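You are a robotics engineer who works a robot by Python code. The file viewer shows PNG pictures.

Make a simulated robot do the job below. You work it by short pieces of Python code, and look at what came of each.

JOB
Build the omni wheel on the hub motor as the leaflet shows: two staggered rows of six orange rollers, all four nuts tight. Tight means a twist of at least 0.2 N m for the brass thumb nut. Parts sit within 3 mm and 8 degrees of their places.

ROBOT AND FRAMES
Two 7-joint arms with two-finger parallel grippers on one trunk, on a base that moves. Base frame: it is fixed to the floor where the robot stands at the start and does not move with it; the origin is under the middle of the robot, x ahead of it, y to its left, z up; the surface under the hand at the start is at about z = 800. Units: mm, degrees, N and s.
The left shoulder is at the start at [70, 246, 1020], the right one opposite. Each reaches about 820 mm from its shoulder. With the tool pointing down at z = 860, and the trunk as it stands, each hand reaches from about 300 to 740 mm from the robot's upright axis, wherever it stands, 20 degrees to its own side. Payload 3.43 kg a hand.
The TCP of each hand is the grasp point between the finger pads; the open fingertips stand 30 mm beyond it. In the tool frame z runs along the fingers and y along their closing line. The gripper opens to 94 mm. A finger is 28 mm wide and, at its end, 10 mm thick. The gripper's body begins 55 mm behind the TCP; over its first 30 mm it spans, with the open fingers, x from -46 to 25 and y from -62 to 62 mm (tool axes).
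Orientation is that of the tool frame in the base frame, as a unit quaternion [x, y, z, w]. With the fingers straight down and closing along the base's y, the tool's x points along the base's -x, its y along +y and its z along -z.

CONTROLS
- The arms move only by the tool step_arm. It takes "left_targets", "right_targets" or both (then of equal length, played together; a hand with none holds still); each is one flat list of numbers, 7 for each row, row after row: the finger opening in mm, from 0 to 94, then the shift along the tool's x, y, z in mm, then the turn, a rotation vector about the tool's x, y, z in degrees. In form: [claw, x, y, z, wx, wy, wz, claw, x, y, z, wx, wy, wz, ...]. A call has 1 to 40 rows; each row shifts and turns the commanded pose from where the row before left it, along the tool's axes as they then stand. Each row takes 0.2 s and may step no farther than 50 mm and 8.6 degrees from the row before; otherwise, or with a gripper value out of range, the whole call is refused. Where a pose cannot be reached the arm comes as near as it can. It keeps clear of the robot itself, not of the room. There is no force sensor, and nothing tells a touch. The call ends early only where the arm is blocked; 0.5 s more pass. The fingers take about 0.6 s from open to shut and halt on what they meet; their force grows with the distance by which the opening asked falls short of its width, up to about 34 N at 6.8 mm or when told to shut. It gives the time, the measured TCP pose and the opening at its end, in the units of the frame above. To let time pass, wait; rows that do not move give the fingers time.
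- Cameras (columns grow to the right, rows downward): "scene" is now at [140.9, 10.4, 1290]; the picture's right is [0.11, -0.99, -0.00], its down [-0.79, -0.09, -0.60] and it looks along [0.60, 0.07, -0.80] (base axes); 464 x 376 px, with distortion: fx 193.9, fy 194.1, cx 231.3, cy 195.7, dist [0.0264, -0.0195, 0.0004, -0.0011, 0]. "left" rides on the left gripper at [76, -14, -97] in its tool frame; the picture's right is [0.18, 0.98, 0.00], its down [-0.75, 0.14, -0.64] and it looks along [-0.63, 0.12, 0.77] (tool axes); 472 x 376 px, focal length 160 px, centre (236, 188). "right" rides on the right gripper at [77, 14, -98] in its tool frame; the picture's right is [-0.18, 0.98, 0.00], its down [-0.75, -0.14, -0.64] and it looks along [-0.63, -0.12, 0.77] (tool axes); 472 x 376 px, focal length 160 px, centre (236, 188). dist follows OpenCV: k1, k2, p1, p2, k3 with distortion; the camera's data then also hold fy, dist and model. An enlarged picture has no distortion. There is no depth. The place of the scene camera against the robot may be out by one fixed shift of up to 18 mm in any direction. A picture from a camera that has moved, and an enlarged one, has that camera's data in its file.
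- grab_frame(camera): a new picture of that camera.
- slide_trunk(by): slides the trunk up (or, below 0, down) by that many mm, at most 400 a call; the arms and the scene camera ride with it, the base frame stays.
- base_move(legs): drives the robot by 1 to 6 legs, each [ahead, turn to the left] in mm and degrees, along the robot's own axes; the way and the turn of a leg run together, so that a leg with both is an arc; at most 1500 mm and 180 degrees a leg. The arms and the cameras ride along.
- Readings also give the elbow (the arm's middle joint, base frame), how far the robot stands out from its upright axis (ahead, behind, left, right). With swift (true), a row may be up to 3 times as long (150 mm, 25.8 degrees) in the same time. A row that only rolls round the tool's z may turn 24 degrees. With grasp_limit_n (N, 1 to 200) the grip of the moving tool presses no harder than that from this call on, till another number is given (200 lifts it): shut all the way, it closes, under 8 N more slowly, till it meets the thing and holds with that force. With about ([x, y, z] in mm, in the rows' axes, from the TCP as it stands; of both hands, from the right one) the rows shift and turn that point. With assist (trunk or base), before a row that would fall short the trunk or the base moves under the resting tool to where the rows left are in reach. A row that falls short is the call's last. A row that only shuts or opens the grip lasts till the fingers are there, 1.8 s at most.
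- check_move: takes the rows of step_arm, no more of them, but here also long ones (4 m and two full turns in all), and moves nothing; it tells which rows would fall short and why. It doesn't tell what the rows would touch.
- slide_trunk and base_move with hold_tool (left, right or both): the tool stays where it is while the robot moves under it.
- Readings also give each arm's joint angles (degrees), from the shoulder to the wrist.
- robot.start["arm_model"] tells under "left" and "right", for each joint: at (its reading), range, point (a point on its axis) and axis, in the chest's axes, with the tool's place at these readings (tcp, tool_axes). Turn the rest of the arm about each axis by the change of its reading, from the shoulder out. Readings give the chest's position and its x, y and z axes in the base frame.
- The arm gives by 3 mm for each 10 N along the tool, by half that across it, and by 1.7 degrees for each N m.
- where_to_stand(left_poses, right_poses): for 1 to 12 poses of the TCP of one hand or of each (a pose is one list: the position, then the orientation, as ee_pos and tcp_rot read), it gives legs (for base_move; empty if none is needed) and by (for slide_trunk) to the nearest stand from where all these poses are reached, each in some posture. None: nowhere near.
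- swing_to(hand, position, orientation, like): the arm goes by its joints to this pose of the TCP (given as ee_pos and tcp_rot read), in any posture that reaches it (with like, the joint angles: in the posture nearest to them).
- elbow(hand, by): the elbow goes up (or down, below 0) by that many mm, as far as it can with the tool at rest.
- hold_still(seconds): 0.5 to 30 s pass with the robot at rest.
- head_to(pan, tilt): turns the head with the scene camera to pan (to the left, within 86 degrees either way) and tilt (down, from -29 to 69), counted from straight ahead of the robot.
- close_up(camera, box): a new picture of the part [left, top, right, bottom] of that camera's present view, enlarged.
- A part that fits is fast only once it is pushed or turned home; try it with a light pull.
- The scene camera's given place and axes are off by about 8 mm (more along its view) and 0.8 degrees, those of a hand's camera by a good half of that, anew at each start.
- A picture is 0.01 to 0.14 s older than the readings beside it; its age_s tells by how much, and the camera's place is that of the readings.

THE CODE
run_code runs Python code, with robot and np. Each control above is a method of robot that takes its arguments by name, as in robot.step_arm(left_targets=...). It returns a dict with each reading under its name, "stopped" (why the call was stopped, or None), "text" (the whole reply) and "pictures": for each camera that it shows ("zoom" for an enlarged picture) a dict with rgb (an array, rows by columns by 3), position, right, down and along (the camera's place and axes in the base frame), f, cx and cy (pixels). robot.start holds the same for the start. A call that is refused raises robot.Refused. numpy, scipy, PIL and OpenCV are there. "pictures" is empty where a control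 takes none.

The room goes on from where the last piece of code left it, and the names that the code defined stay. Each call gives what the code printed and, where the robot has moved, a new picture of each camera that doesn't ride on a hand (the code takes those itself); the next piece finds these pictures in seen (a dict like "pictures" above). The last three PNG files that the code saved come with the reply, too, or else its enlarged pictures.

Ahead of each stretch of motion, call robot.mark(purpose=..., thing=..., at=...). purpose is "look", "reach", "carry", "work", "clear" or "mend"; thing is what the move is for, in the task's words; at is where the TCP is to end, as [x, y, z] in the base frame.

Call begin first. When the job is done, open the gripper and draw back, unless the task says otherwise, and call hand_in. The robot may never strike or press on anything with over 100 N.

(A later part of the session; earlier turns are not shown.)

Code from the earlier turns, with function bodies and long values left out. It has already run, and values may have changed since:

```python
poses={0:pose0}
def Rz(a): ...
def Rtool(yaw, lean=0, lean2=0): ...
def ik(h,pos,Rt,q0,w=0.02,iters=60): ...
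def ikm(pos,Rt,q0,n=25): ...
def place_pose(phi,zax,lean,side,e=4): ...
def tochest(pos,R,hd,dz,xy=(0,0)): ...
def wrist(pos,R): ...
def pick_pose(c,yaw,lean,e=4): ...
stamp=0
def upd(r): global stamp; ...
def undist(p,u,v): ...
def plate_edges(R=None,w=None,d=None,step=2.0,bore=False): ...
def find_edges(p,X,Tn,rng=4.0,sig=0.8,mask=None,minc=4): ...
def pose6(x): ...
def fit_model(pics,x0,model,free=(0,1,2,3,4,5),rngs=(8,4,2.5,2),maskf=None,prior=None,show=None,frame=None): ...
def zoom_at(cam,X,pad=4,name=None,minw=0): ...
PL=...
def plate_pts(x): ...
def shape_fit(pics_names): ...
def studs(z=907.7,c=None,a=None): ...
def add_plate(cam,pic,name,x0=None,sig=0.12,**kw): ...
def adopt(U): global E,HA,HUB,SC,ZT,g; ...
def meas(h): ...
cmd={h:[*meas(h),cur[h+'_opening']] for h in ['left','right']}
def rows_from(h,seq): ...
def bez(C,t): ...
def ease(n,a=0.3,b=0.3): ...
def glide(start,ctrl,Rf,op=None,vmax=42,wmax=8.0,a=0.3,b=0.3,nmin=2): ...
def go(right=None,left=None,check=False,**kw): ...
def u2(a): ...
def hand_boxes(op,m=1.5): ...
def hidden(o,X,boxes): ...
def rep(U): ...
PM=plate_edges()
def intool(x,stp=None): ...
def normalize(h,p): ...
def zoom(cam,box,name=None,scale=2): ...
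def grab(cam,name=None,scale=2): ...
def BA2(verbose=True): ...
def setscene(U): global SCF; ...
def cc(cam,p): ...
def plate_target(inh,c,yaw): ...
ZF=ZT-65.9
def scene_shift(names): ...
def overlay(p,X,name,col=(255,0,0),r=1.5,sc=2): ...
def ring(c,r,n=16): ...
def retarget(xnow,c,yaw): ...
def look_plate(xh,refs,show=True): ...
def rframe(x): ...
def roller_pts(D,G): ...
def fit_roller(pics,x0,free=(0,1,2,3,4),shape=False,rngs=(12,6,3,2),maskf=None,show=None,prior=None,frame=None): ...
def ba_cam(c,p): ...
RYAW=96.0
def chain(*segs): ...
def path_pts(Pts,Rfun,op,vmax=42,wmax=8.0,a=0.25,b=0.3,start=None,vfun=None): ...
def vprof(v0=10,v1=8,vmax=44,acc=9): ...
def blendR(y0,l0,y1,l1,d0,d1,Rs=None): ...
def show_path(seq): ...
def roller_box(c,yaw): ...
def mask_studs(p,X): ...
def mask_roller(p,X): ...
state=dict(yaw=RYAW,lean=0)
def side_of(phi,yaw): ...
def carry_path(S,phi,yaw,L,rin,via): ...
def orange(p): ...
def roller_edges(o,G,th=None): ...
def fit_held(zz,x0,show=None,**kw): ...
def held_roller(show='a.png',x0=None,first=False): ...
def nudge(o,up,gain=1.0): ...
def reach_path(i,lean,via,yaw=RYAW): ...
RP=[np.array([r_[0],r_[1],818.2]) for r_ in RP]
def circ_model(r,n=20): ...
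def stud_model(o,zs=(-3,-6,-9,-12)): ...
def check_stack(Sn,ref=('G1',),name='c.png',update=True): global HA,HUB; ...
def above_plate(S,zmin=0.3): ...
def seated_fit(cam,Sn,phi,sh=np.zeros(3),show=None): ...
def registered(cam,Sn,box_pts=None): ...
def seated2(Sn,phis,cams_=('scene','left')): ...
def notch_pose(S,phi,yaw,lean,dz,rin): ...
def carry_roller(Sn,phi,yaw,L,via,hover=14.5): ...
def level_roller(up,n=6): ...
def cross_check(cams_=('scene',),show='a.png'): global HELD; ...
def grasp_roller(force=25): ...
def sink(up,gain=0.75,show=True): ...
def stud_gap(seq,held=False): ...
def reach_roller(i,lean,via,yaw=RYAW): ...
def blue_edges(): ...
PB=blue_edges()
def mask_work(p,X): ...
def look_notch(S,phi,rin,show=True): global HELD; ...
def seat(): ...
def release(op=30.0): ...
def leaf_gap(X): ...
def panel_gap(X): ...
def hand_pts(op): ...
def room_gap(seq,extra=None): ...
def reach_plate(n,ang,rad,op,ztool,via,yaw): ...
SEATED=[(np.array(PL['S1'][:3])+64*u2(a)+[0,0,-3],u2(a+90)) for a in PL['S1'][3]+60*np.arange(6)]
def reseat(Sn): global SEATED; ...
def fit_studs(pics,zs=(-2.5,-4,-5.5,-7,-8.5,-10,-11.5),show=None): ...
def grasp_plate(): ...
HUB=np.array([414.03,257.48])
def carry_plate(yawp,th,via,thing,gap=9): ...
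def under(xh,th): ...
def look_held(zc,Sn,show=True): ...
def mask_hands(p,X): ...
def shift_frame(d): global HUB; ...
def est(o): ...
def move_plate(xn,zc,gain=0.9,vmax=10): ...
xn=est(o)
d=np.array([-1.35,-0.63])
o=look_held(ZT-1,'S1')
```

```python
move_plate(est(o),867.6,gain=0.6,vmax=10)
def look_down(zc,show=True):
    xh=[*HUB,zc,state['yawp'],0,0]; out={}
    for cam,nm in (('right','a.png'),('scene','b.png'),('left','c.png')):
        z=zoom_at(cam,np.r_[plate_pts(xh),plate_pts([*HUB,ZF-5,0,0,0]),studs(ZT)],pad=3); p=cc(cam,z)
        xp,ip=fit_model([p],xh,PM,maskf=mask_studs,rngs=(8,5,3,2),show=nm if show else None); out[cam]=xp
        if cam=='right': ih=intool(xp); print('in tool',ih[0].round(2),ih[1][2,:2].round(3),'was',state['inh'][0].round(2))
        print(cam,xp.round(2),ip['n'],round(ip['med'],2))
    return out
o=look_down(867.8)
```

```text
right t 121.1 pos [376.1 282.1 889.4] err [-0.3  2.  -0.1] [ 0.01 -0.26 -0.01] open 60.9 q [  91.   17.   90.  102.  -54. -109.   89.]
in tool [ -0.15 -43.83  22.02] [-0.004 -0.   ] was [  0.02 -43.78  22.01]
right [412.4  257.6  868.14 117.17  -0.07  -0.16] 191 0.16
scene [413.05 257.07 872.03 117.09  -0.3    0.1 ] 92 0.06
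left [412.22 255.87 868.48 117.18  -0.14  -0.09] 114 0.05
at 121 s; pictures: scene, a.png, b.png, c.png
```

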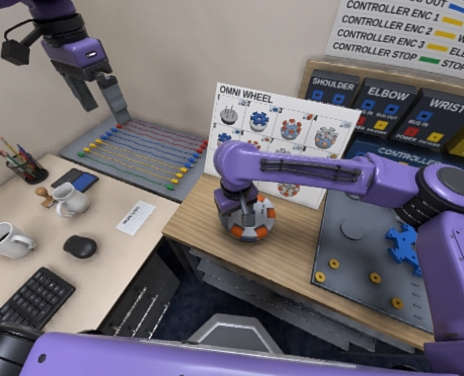

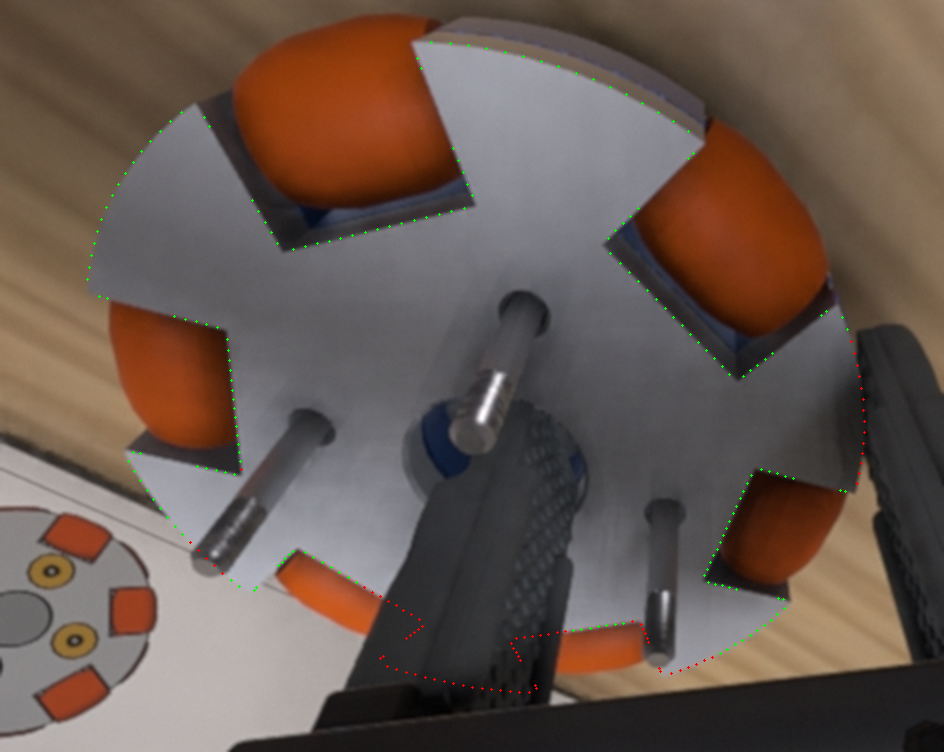

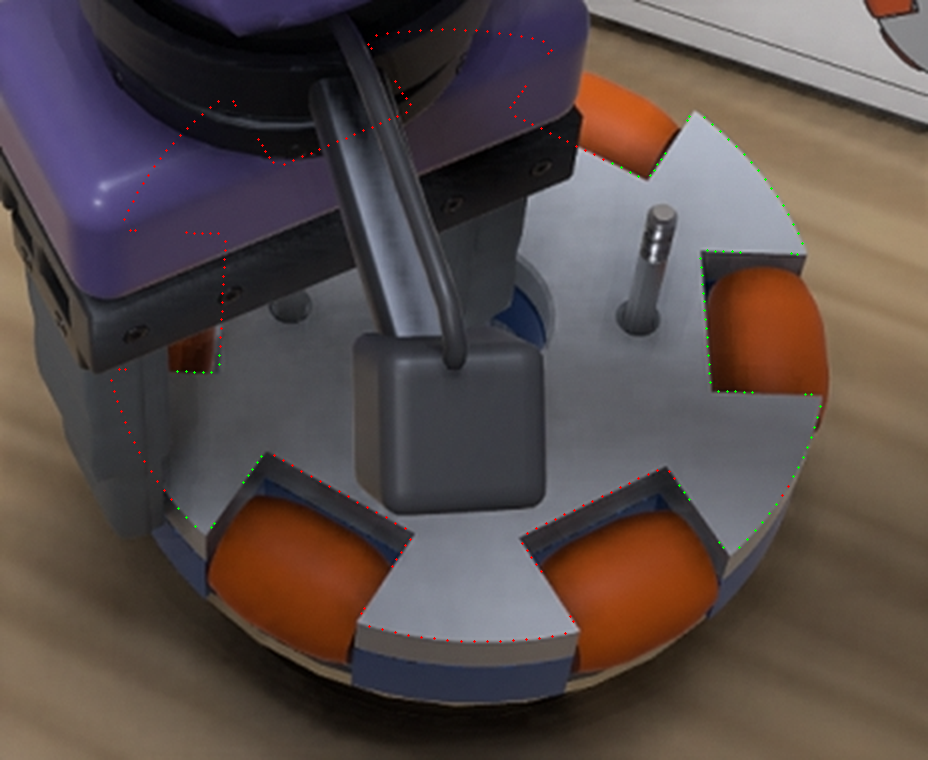

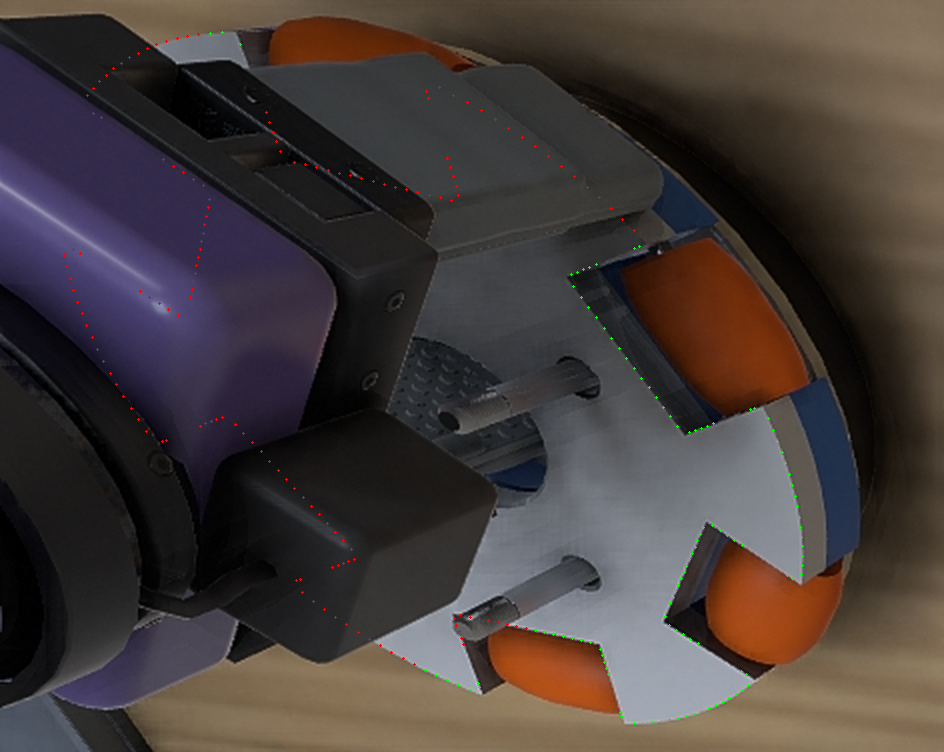

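```python
def let_go(op,thing):
    p0,R0,_=cmd['right']; robot.mark(purpose='clear',thing=thing,at=list(map(float,p0))); go([(p0,R0,op)])
let_go(70,'grey plate')
PL['S2']=[412.5,257.3,867.9,117.15,0,0]
def stud_gap(seq,held=False):
    dm=99
    for (pa,Ra,op),(pb,Rb,_) in zip(seq[:-1],seq[1:]):
        for f_ in np.linspace(0,1,6):
            w=max(op,24)/2+10.3
            p_=pa+(pb-pa)*f_; Q=np.array([p_+Ra@[x_,y_,z_] for x_ in(-13.5,-7,0,7,13.5) for y_ in(-w,-w+9,w-9,w) for z_ in(30,20,10)])
            for s in studs(ZT): dm=min(dm,np.hypot(np.maximum(np.linalg.norm(Q[:,:2]-s[:2],axis=1)-3,0),np.maximum(Q[:,2]-ZT,0)).min())
    return dm
ZT=907.4; ZF=841.2
a=PL['B2'][3]
reach_plate('B2',a,31,50,16.5,[[450,170,975],[540,-80,960]],a+90)
for c,nm in(('scene','b.png'),('left','c.png')):
    z=zoom_at(c,np.r_[plate_pts(PL['S2']),plate_pts([*HUB,ZF-5,0,0,0]),studs(ZT)],name=nm)
    print(c,*fit_model([cc(c,z)],PL['S2'],PM,maskf=mask_studs,rngs=(10,5,3,2)))
```

```text
right t 121.7 pos [377.9 282.8 889.5] err [1.5 2.7 0. ] [ 0.01 -0.26 -0.01] open 69.8 q [  91.   17.   89.  102.  -54. -109.   89.]
gaps: studs 16.7 leaflet, panel (np.float64(101.7), np.float64(160.1))
20 rows: every row is in reach
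right t 126.2 pos [ 589.4 -191.2  877.7] err [-0.7  0.8  0. ] [ 0.25  0.05 -0.31] open 49.7 q [  85.   94.   93.  107.  -56. -106.   -3.]
[ 558.6  -183.69  830.72  -16.05   -0.08    0.03] {'n': 225, 'med': 0.12085193839728811, 'inl': 0.9866666666666667} in tool [ 1.37 31.49 47.03] want [ 0.  31.  16.5]
scene [413.056 257.279 867.93  117.158   0.019  -0.065] {'n': 270, 'med': 0.04840652826739192, 'inl': 0.9962962962962963}
left [412.09  255.886 868.606 117.162  -0.114  -0.044] {'n': 245, 'med': 0.05491659049656876, 'inl': 0.9959183673469387}
at 126 s; pictures: scene, a.png, b.png, c.png
```

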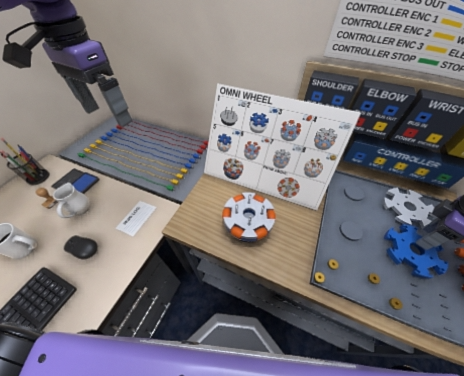

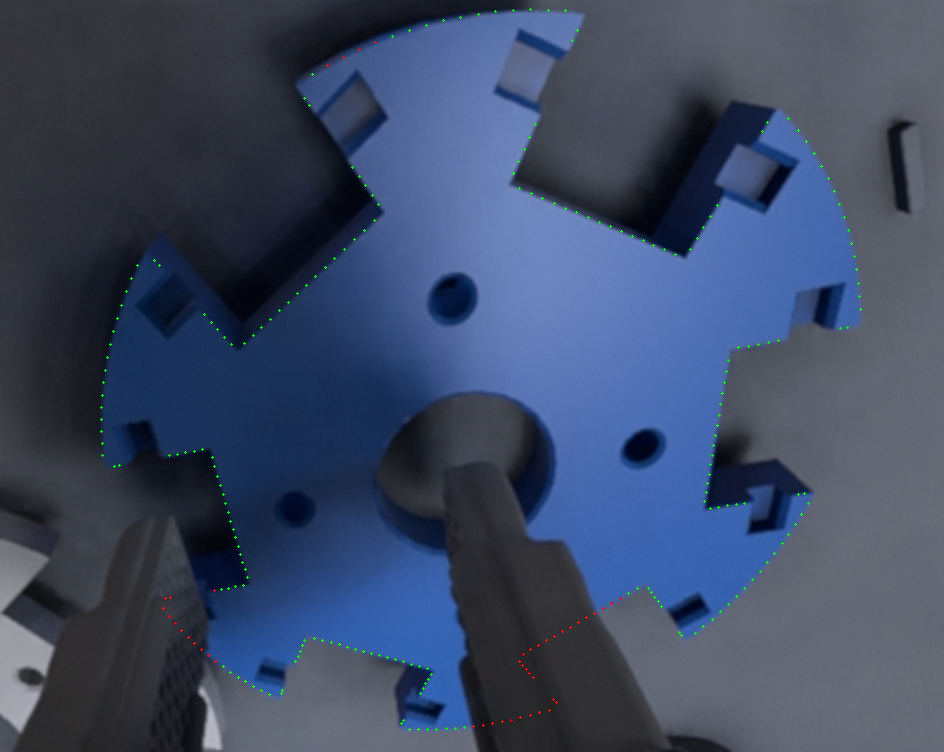

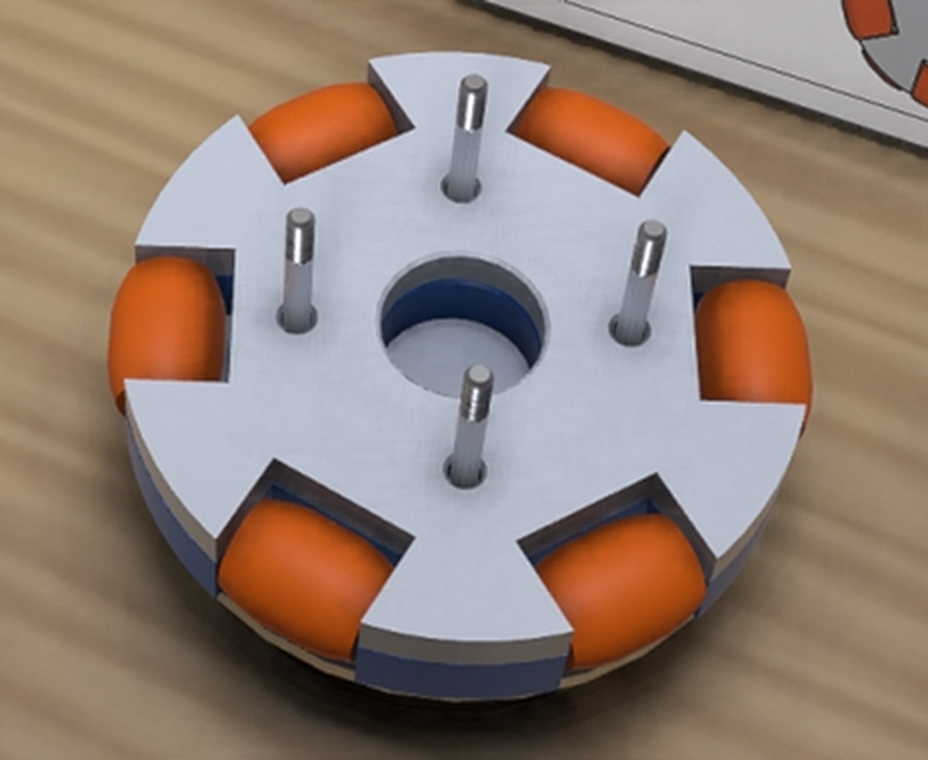

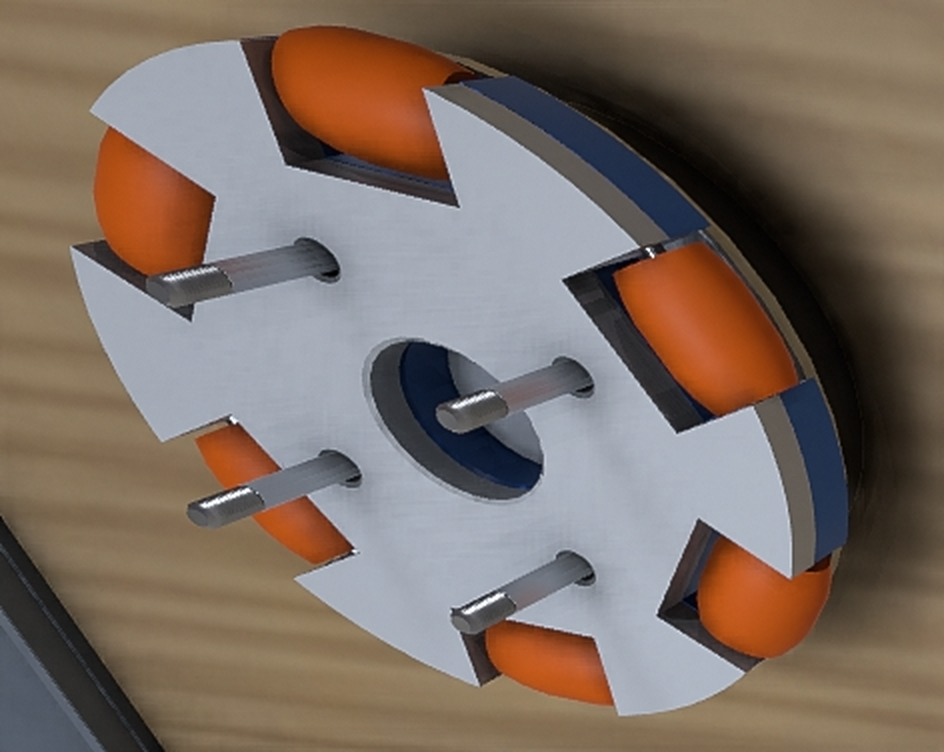

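```python
SEATED=[]; PL['S2']=[412.6,257.3,868.1,117.16,0,0]
bx=np.r_[plate_pts(PL['S2']),studs(ZT)]
pics=[registered(c,'S2',bx)[0] for c in('scene','left')]
xs,info=fit_studs(pics); print(xs,info); HUB=xs[:2].copy(); HA=xs[2]
grasp_plate()
assert abs(state['inh'][0][1]-30.7)<1 and 14<state['inh'][0][2]<19
carry_plate(HA,16.1,lambda pt:[[540,-120,960],[470,120,980],pt+[4,-14,38]],'blue plate',gap=7)
o=look_held(ZT+23.1,'S2')
```

```text
[412.161 257.124  27.085   2.889] {'n': 112, 'med': np.float64(0.14)}
aim [-0.8 -1.2 -0.5]
right t 128.0 pos [ 588.4 -190.7  848.6] err [-1.1  2.2  1.3] [ 0.25  0.05 -0.31] open 38.0 q [  84.   93.   89.  106.  -61. -100.   -6.]
[ 558.49 -181.99  831.57  -17.6    -0.06    0.04] {'n': 199, 'med': 0.11425761952302277, 'inl': 1.0} [-0.3  30.93 16.96] [-0.002  0.005]
gaps: leaflet, panel (np.float64(97.0), np.float64(161.0)) over the studs 7.0 tool yaw 118.2
21 rows: every row is in reach
right t 132.6 pos [439.4 274.1 946.3] err [-0.2  2.7 -1.1] [-0.13 -0.39 -0.06] open 38.0 q [  88.   19.  101.   95.  -47. -125.   25.]
in tool [-0.34 30.94 17.13] [0.004 0.003] was [-0.3  30.93 16.96]
right held [412.11 260.   929.31  27.05  -0.15  -0.04] 198 0.2 | stack [412.85 257.49 869.02 117.16   0.    -0.  ] 52 0.19 | off [-0.3   2.69 -2.11 -0.03]
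scene held [412.6  259.56 928.88  26.9    0.02  -0.37] 209 0.08 | stack [412.88 257.   868.25 117.15   0.    -0.  ] 92 0.05 | off [ 0.16  2.74 -1.78 -0.18]
left held [411.74 258.19 929.39  26.89  -0.12  -0.34] 197 0.08 | stack [412.21 255.62 868.23 117.16  -0.    -0.  ] 131 0.06 | off [-0.04  2.75 -1.24 -0.2 ]
at 133 s; pictures: scene, a.png, b.png, c.png
```

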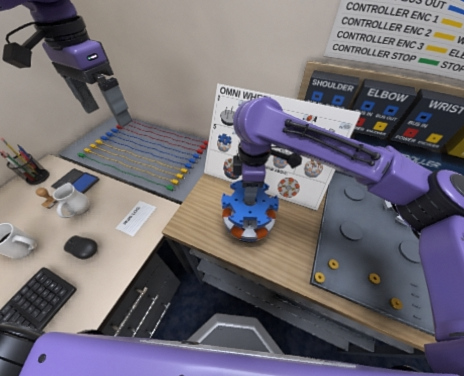

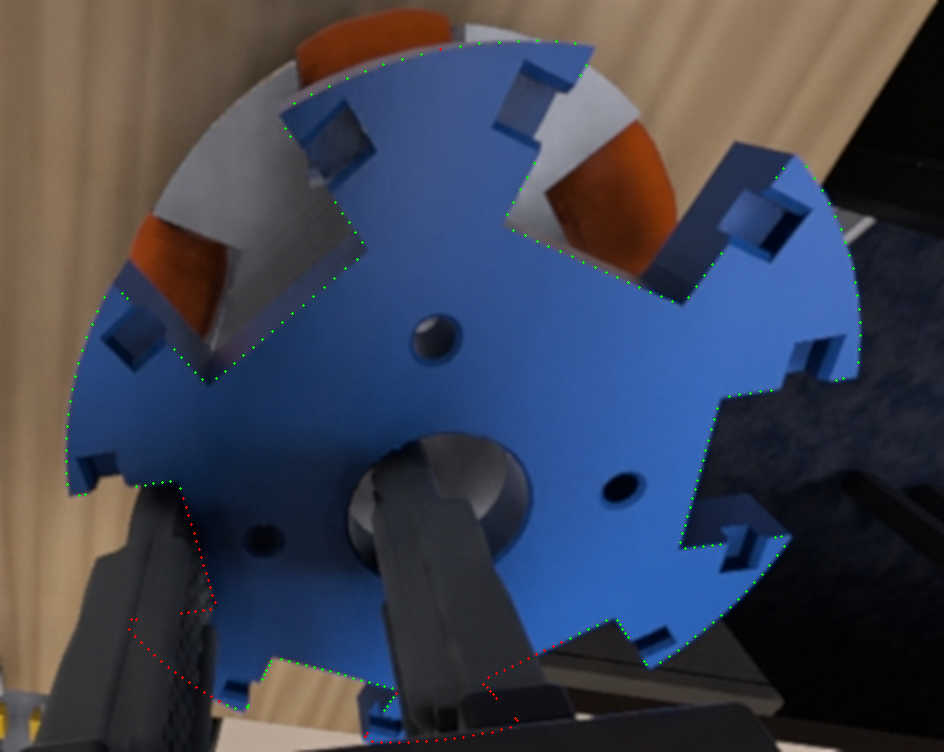

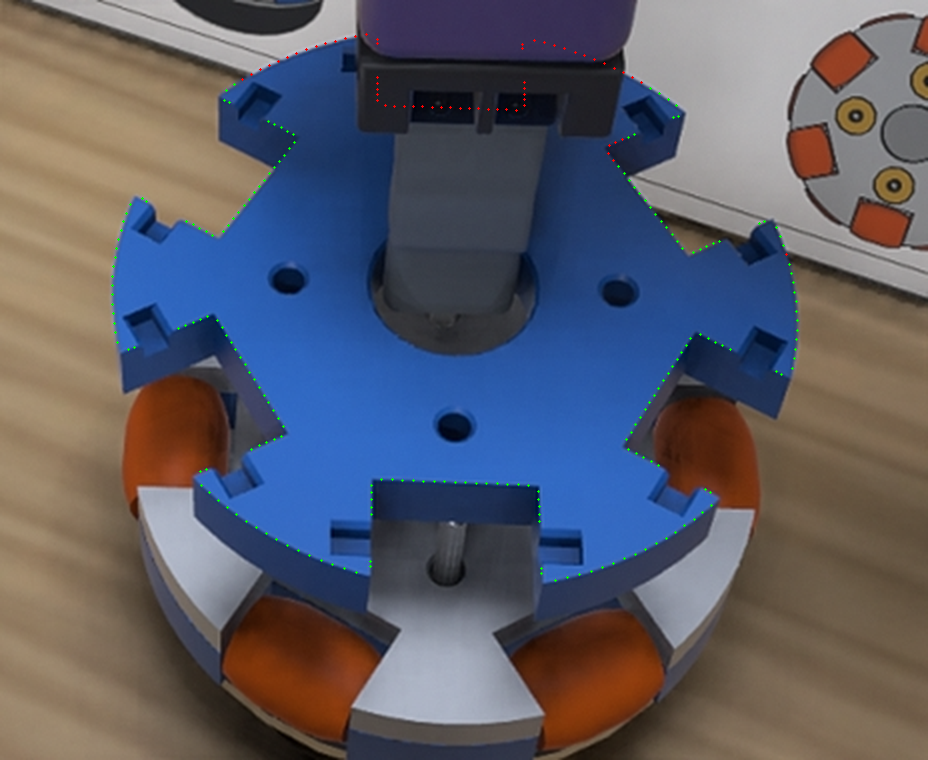

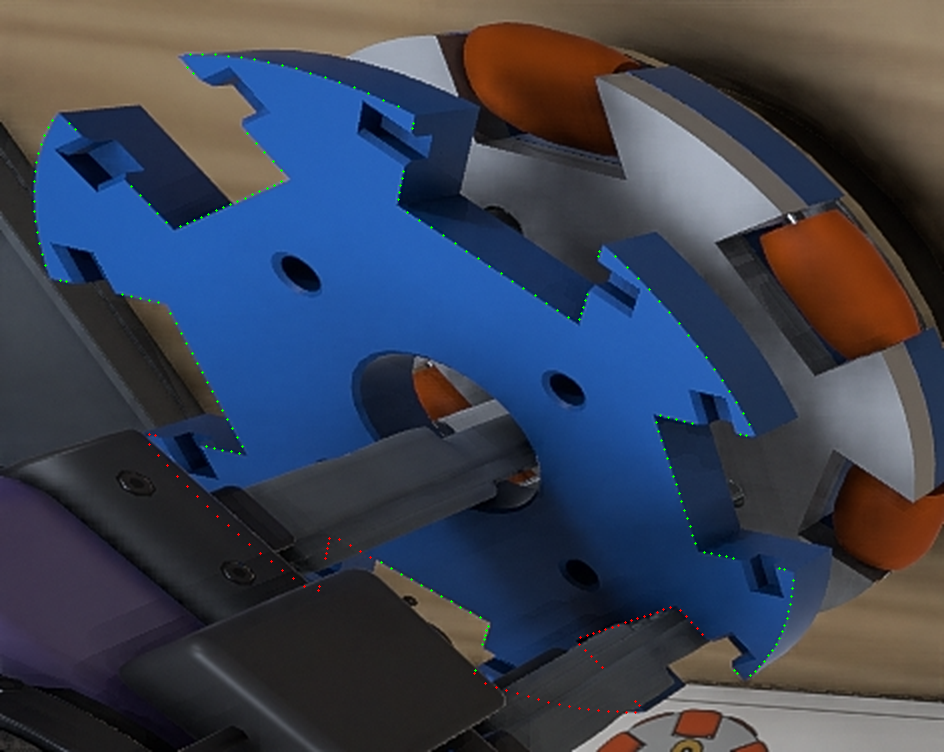

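```python
cmd['right'][0]=cmd['right'][0]+[-0.7,1.3,0]
move_plate(est(o),ZT+16.1+2.0,gain=0.9)
o=look_held(ZT+18.1,'S2',show=False)
off=est(o)[:2]-HUB; print('off',off)
if np.linalg.norm(off)<1.4:
    move_plate(est(o),ZT+5,gain=0.6,vmax=5)
    o=look_held(ZT+5,'S2')
```

```text
right t 133.7 pos [440.6 271.2 942.8] err [ 1.6  0.9 -1.3] [ 0.09 -0.1  -0.38] open 38.0 q [  87.   20.  101.   96.  -48. -125.   25.]
in tool [-0.36 30.94 17.15] [0.004 0.003] was [-0.3  30.93 16.96]
right held [412.98 256.51 926.22  27.02   0.05   0.46] 198 0.17 | stack [412.64 257.53 868.95 117.02   0.     0.  ] 43 0.18 | off [ 0.79 -0.84 -0.13  0.08]
scene held [413.86 255.91 926.19  26.93   0.22   0.17] 208 0.08 | stack [413.01 256.97 868.28 117.16  -0.     0.  ] 91 0.05 | off [ 1.29 -0.88  0.51 -0.15]
left held [412.97 254.68 926.54  26.93   0.12   0.14] 200 0.08 | stack [412.15 255.74 868.3  117.16  -0.     0.  ] 131 0.07 | off [ 1.25 -0.88  0.84 -0.16]
off [ 1.252 -0.878]
at 134 s; pictures: scene, 546_zoom.png, 548_zoom.png, 550_zoom.png
```

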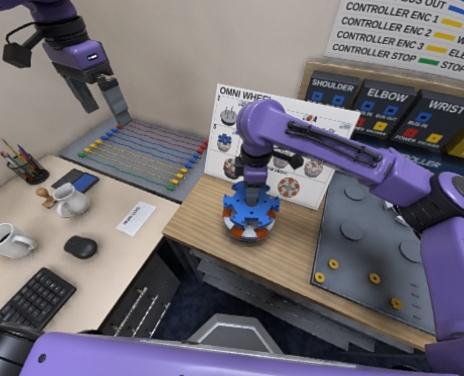

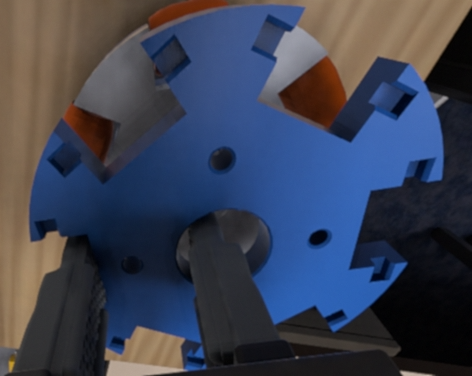

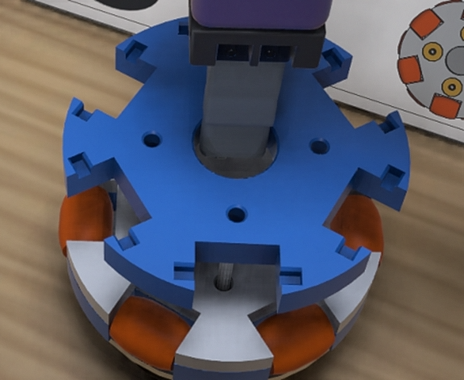

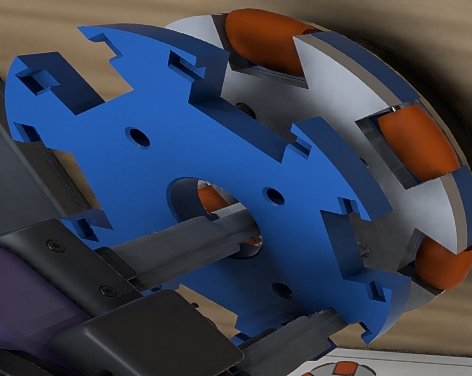

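```python
move_plate(est(o),ZT+5,gain=0.6,vmax=5)
o=look_held(ZT+5,'S2')
```

```text
right t 134.9 pos [438.2 270.5 929.9] err [ 0.  -0.4 -0.6] [ 0.06  0.06 -0.47] open 38.0 q [  86.   20.  101.   96.  -50. -123.   24.]
in tool [-0.37 30.92 17.14] [0.004 0.003] was [-0.3  30.93 16.96]
right held [410.59 256.92 913.6   26.99   0.05   0.44] 199 0.17 | stack [411.45 257.44 869.01 117.15  -0.     0.  ] 47 0.14 | off [-0.42 -0.34  0.29 -0.09]
scene held [412.31 256.47 912.98  26.91   0.23   0.12] 206 0.07 | stack [412.98 257.02 868.27 117.16  -0.     0.  ] 102 0.06 | off [-0.23 -0.38  0.41 -0.17]
left held [411.4  255.2  913.47  26.92   0.17   0.1 ] 196 0.09 | stack [412.2  255.76 868.28 117.17  -0.     0.  ] 92 0.1 | off [-0.36 -0.38  0.89 -0.18]
at 135 s; pictures: scene, a.png, b.png, c.png
```

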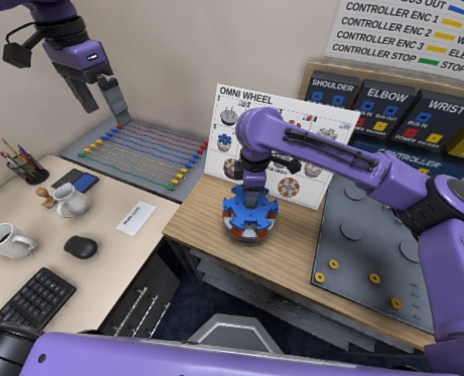

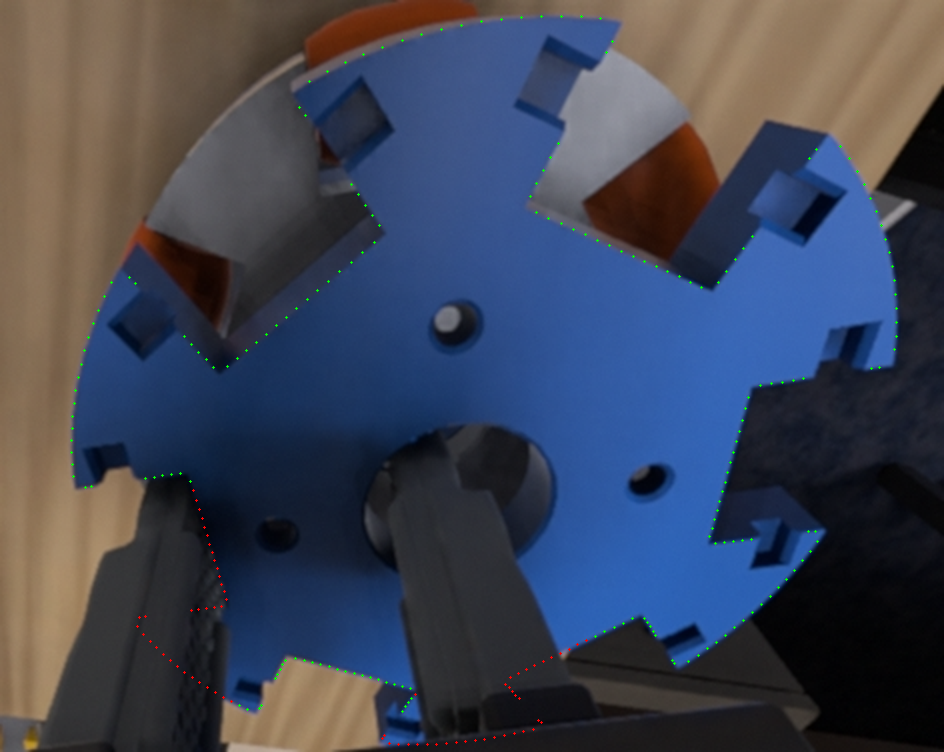

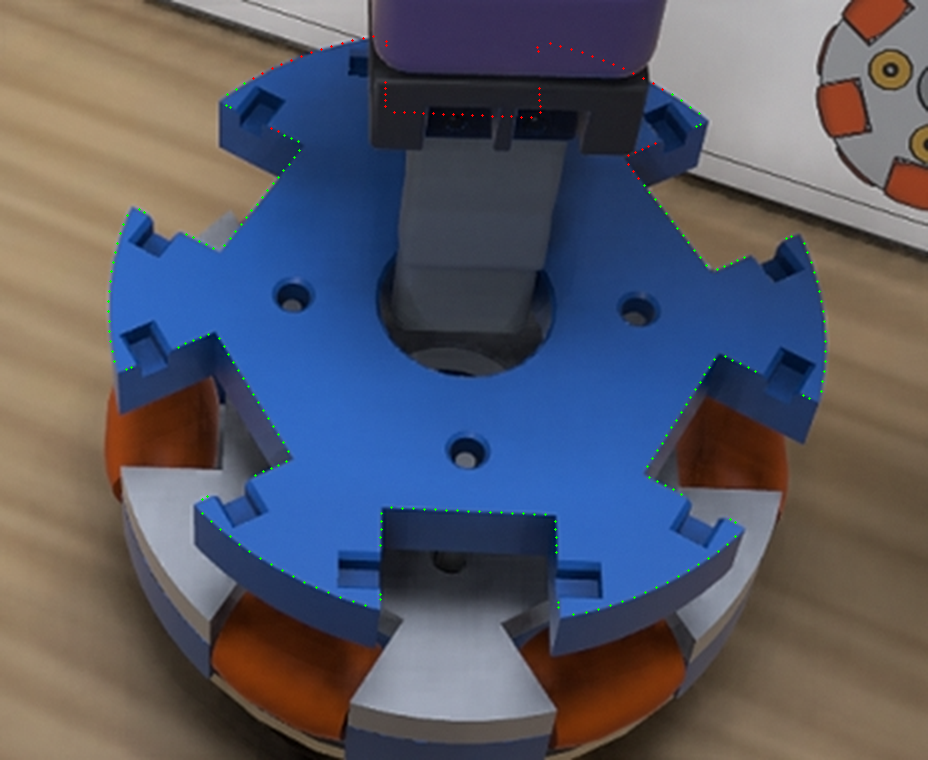

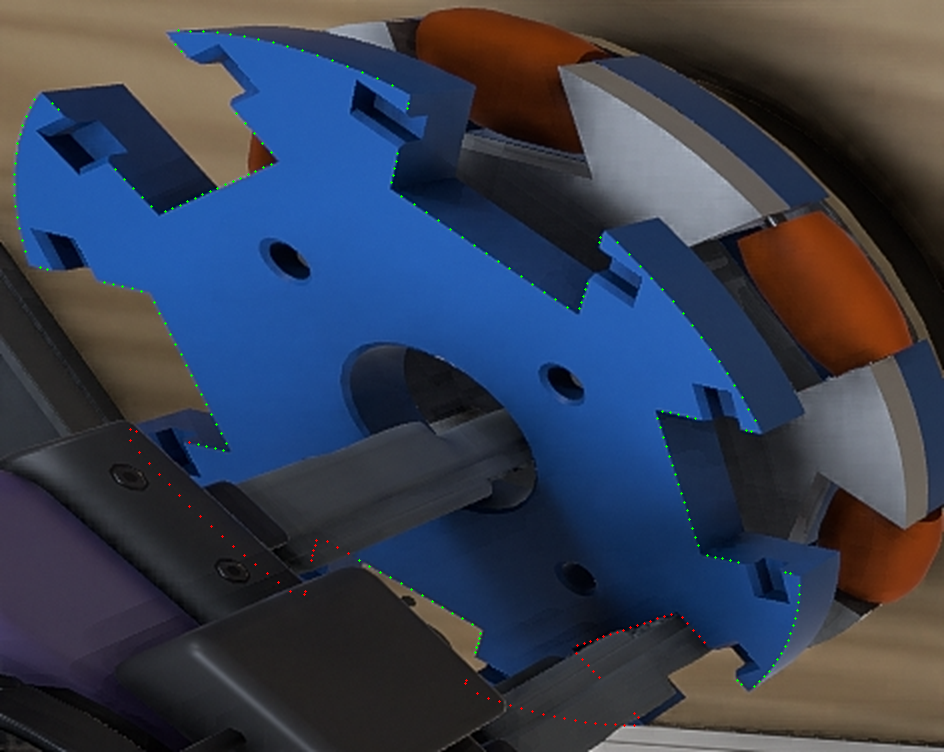

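```python
move_plate(est(o),883.9,gain=0.5,vmax=10)
o=look_down(884.3)
```

```text
right t 136.1 pos [439.8 270.7 901.6] err [ 1.5 -0.5 -0. ] [ 0.09 -0.22 -0.14] open 38.0 q [  82.   20.  101.   96.  -55. -122.   22.]
in tool [-0.4  30.89 17.2 ] [0.004 0.002] was [-0.3  30.93 16.96]
right [412.67 256.4  884.96  27.41  -0.11   0.16] 190 0.21
scene [412.21 256.55 885.44  27.24  -0.13  -0.1 ] 201 0.09
left [411.31 255.5  884.95  27.27  -0.02  -0.19] 184 0.07
at 136 s; pictures: scene, a.png, b.png, c.png
```

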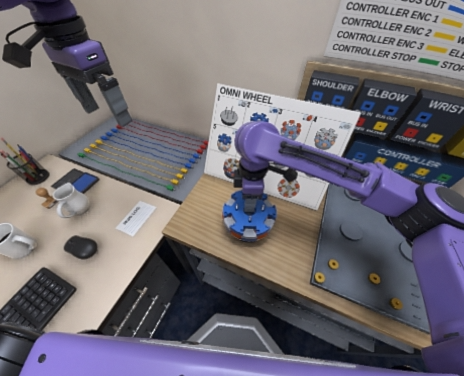

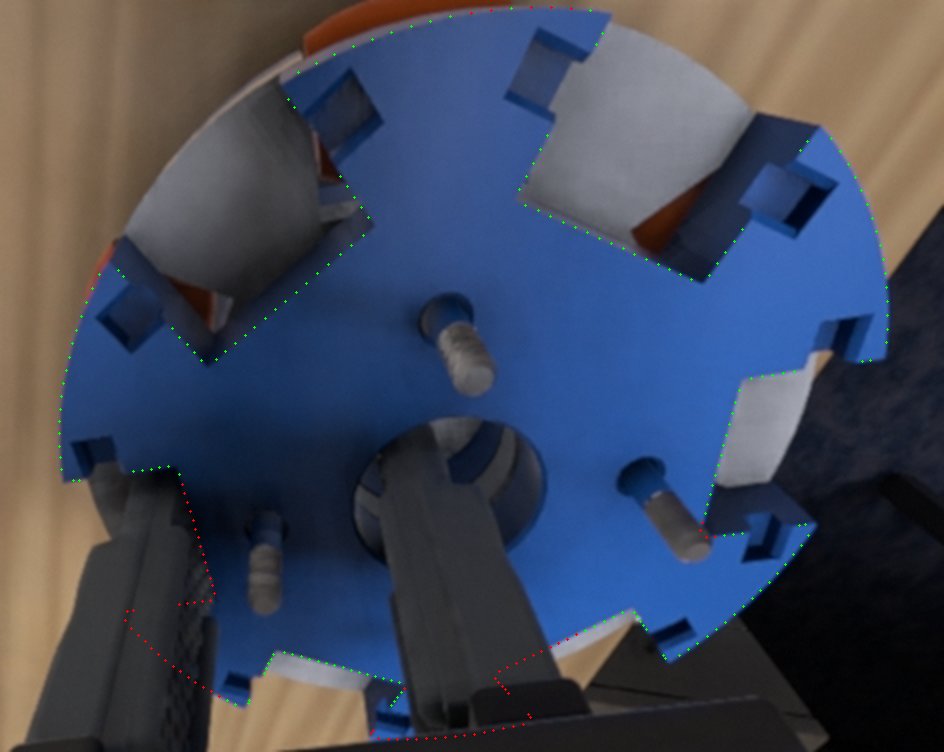

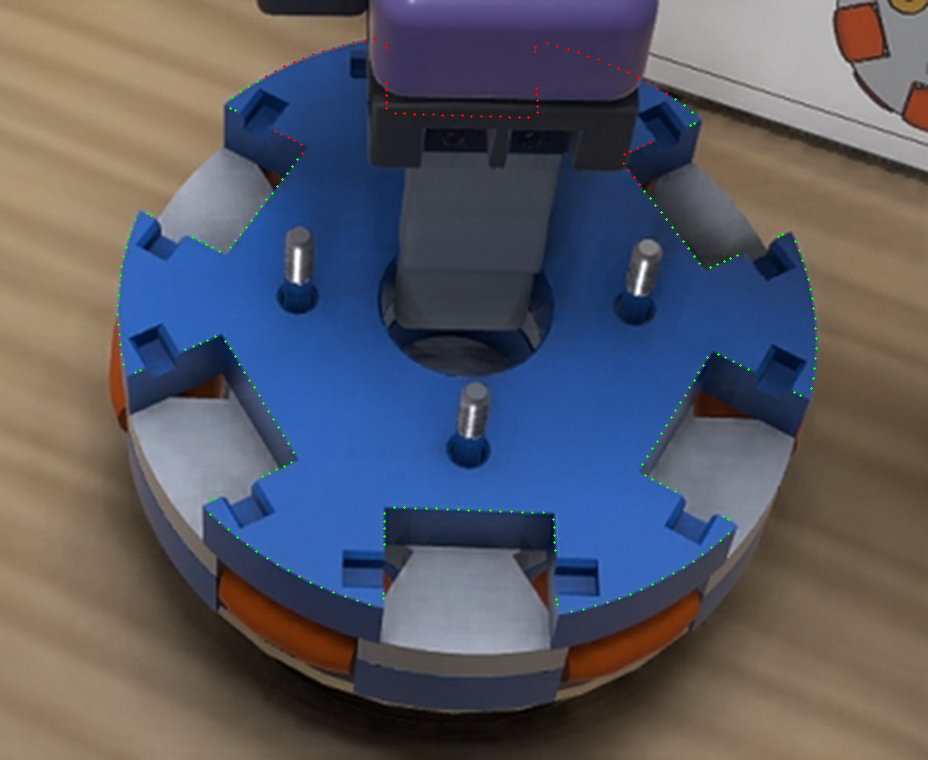

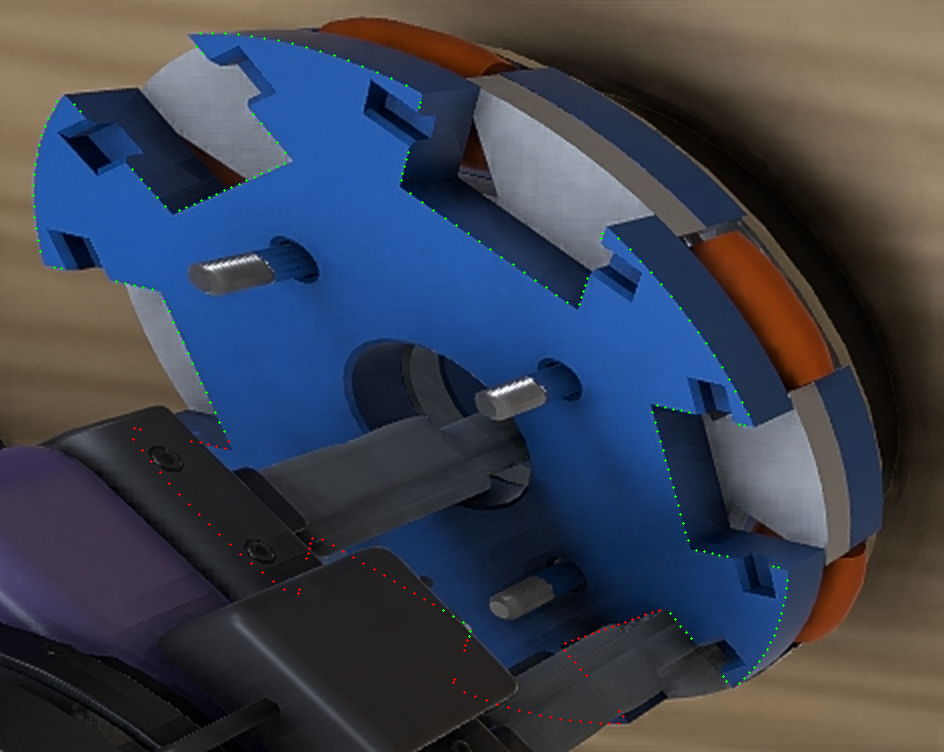

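```python
let_go(47,'blue plate')
PL['S3']=[412.2,256.6,884.5,27.27,0,0]; SEATED=[]
def reach_roller(i,lean,via,yaw=RYAW):
    seq,pp=reach_path(i,lean,via,yaw); dm=stud_gap(seq); gp=room_gap(seq+[(pp,seq[-1][1],26)]); print('gaps: studs',round(dm,1),'leaflet, panel',gp)
    r=go(seq,check=True)
    if 'every row is in reach' not in r['text'] or dm<2 or min(gp)<8: show_path(seq); raise RuntimeError('reach')
    robot.mark(purpose='reach',thing='orange roller',at=list(map(float,pp)))
    go(seq); state.update(yaw=yaw,lean=lean,i=i,pp=pp)
    zr=zoom_at('right',roller_box(RP[i],RYAW),minw=80)
    x,info=fit_roller([cc('right',zr)],[*RP[i],RYAW,0],rngs=(30,15,6,3,2),maskf=mask_hands,show='a.png',prior=[9,9,9,9,0.1])
    t,R,_=poses[stamp]['right']; v=R.T@(x[:3]-t); state['v']=v; state['x']=x
    print('roller',x.round(2),info,'in tool',v.round(2))
    assert info['med']<0.5 and np.abs(x[:3]-RP[i]).max()<5
    return x,info
def grasp_roller(force=18):
    p0,R0,_=cmd['right']; pa=p0+R0@(state['v']-[0,0,26.0]); pn=state['pp']
    p1=pn+(pa-pn)*0.7; print('aim',(pa-pn).round(1))
    seq=[(p0+(p1-p0)*[s**0.5,s**0.5,s],R0,38) for s in (0.25,0.6,0.87,1)]+[(p1,R0,0)]
    go(seq,grasp_limit_n=force)
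    x,info,z=held_roller(show='b.png',first=True); print('held',x.round(2),info); state['rin']=x; state['deep']=False; return x,info
def stack_view(Sn,name='c.png'):
    S=PL[Sn]; z=zoom_at('scene',np.r_[plate_pts(S),studs(ZT),plate_pts([*S[:2],ZF,0,0,0])],name=name)
    x,info=fit_model([cc('scene',z)],S,PB if Sn in('S1','S3') else PM,maskf=mask_work,rngs=(8,5,2.5,2)); print('stack (scene)',x.round(2),info['n'],round(info['med'],2)); return x
reach_roller(6,0,[[470,150,975],[520,-120,950]])
grasp_roller()
stack_view('S3')
z=zoom_at('left',plate_pts(PL['S3'])); print(fit_model([cc('left',z)],PL['S3'],PB,maskf=mask_work,rngs=(8,5,2.5,2)))
```

```text
right t 136.6 pos [439.9 270.8 901.5] err [ 1.6 -0.4 -0.1] [ 0.09 -0.22 -0.14] open 47.0 q [  82.   20.  101.   96.  -55. -122.   22.]
gaps: studs 15.3 leaflet, panel (np.float64(95.1), np.float64(238.2))
21 rows: every row is in reach
right t 141.3 pos [ 515.5 -322.2  876.6] err [-1.6 -0.8  0.4] [ 0.19 -0.48  0.  ] open 38.2 q [  87.  118.   90.  112.  -57. -104.  -45.]
roller [ 516.63 -321.54  818.     95.86    0.15] {'n': 94, 'med': 0.216} in tool [-0.38 -0.33 58.55]
aim [ 0.3  0.4 -0.5]
right t 143.4 pos [ 516.8 -322.7  843.5] err [-0.5 -1.6 -0.3] [ 0.19 -0.48  0.  ] open 24.4 q [ 87. 117.  84. 111. -62. -97. -48.]
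held [-0.25 -0.11 25.29 -0.41 -0.  ] {'n': 62, 'med': 0.127}
stack (scene) [412.25 256.7  883.99  27.24  -0.07   0.03] 313 0.13
(array([411.546, 255.482, 885.019,  27.254,  -0.069,   0.002]), {'n': 318, 'med': 0.11486498787914066, 'inl': 0.9905660377358491})
at 143 s; pictures: scene, a.png, b.png, c.png
```

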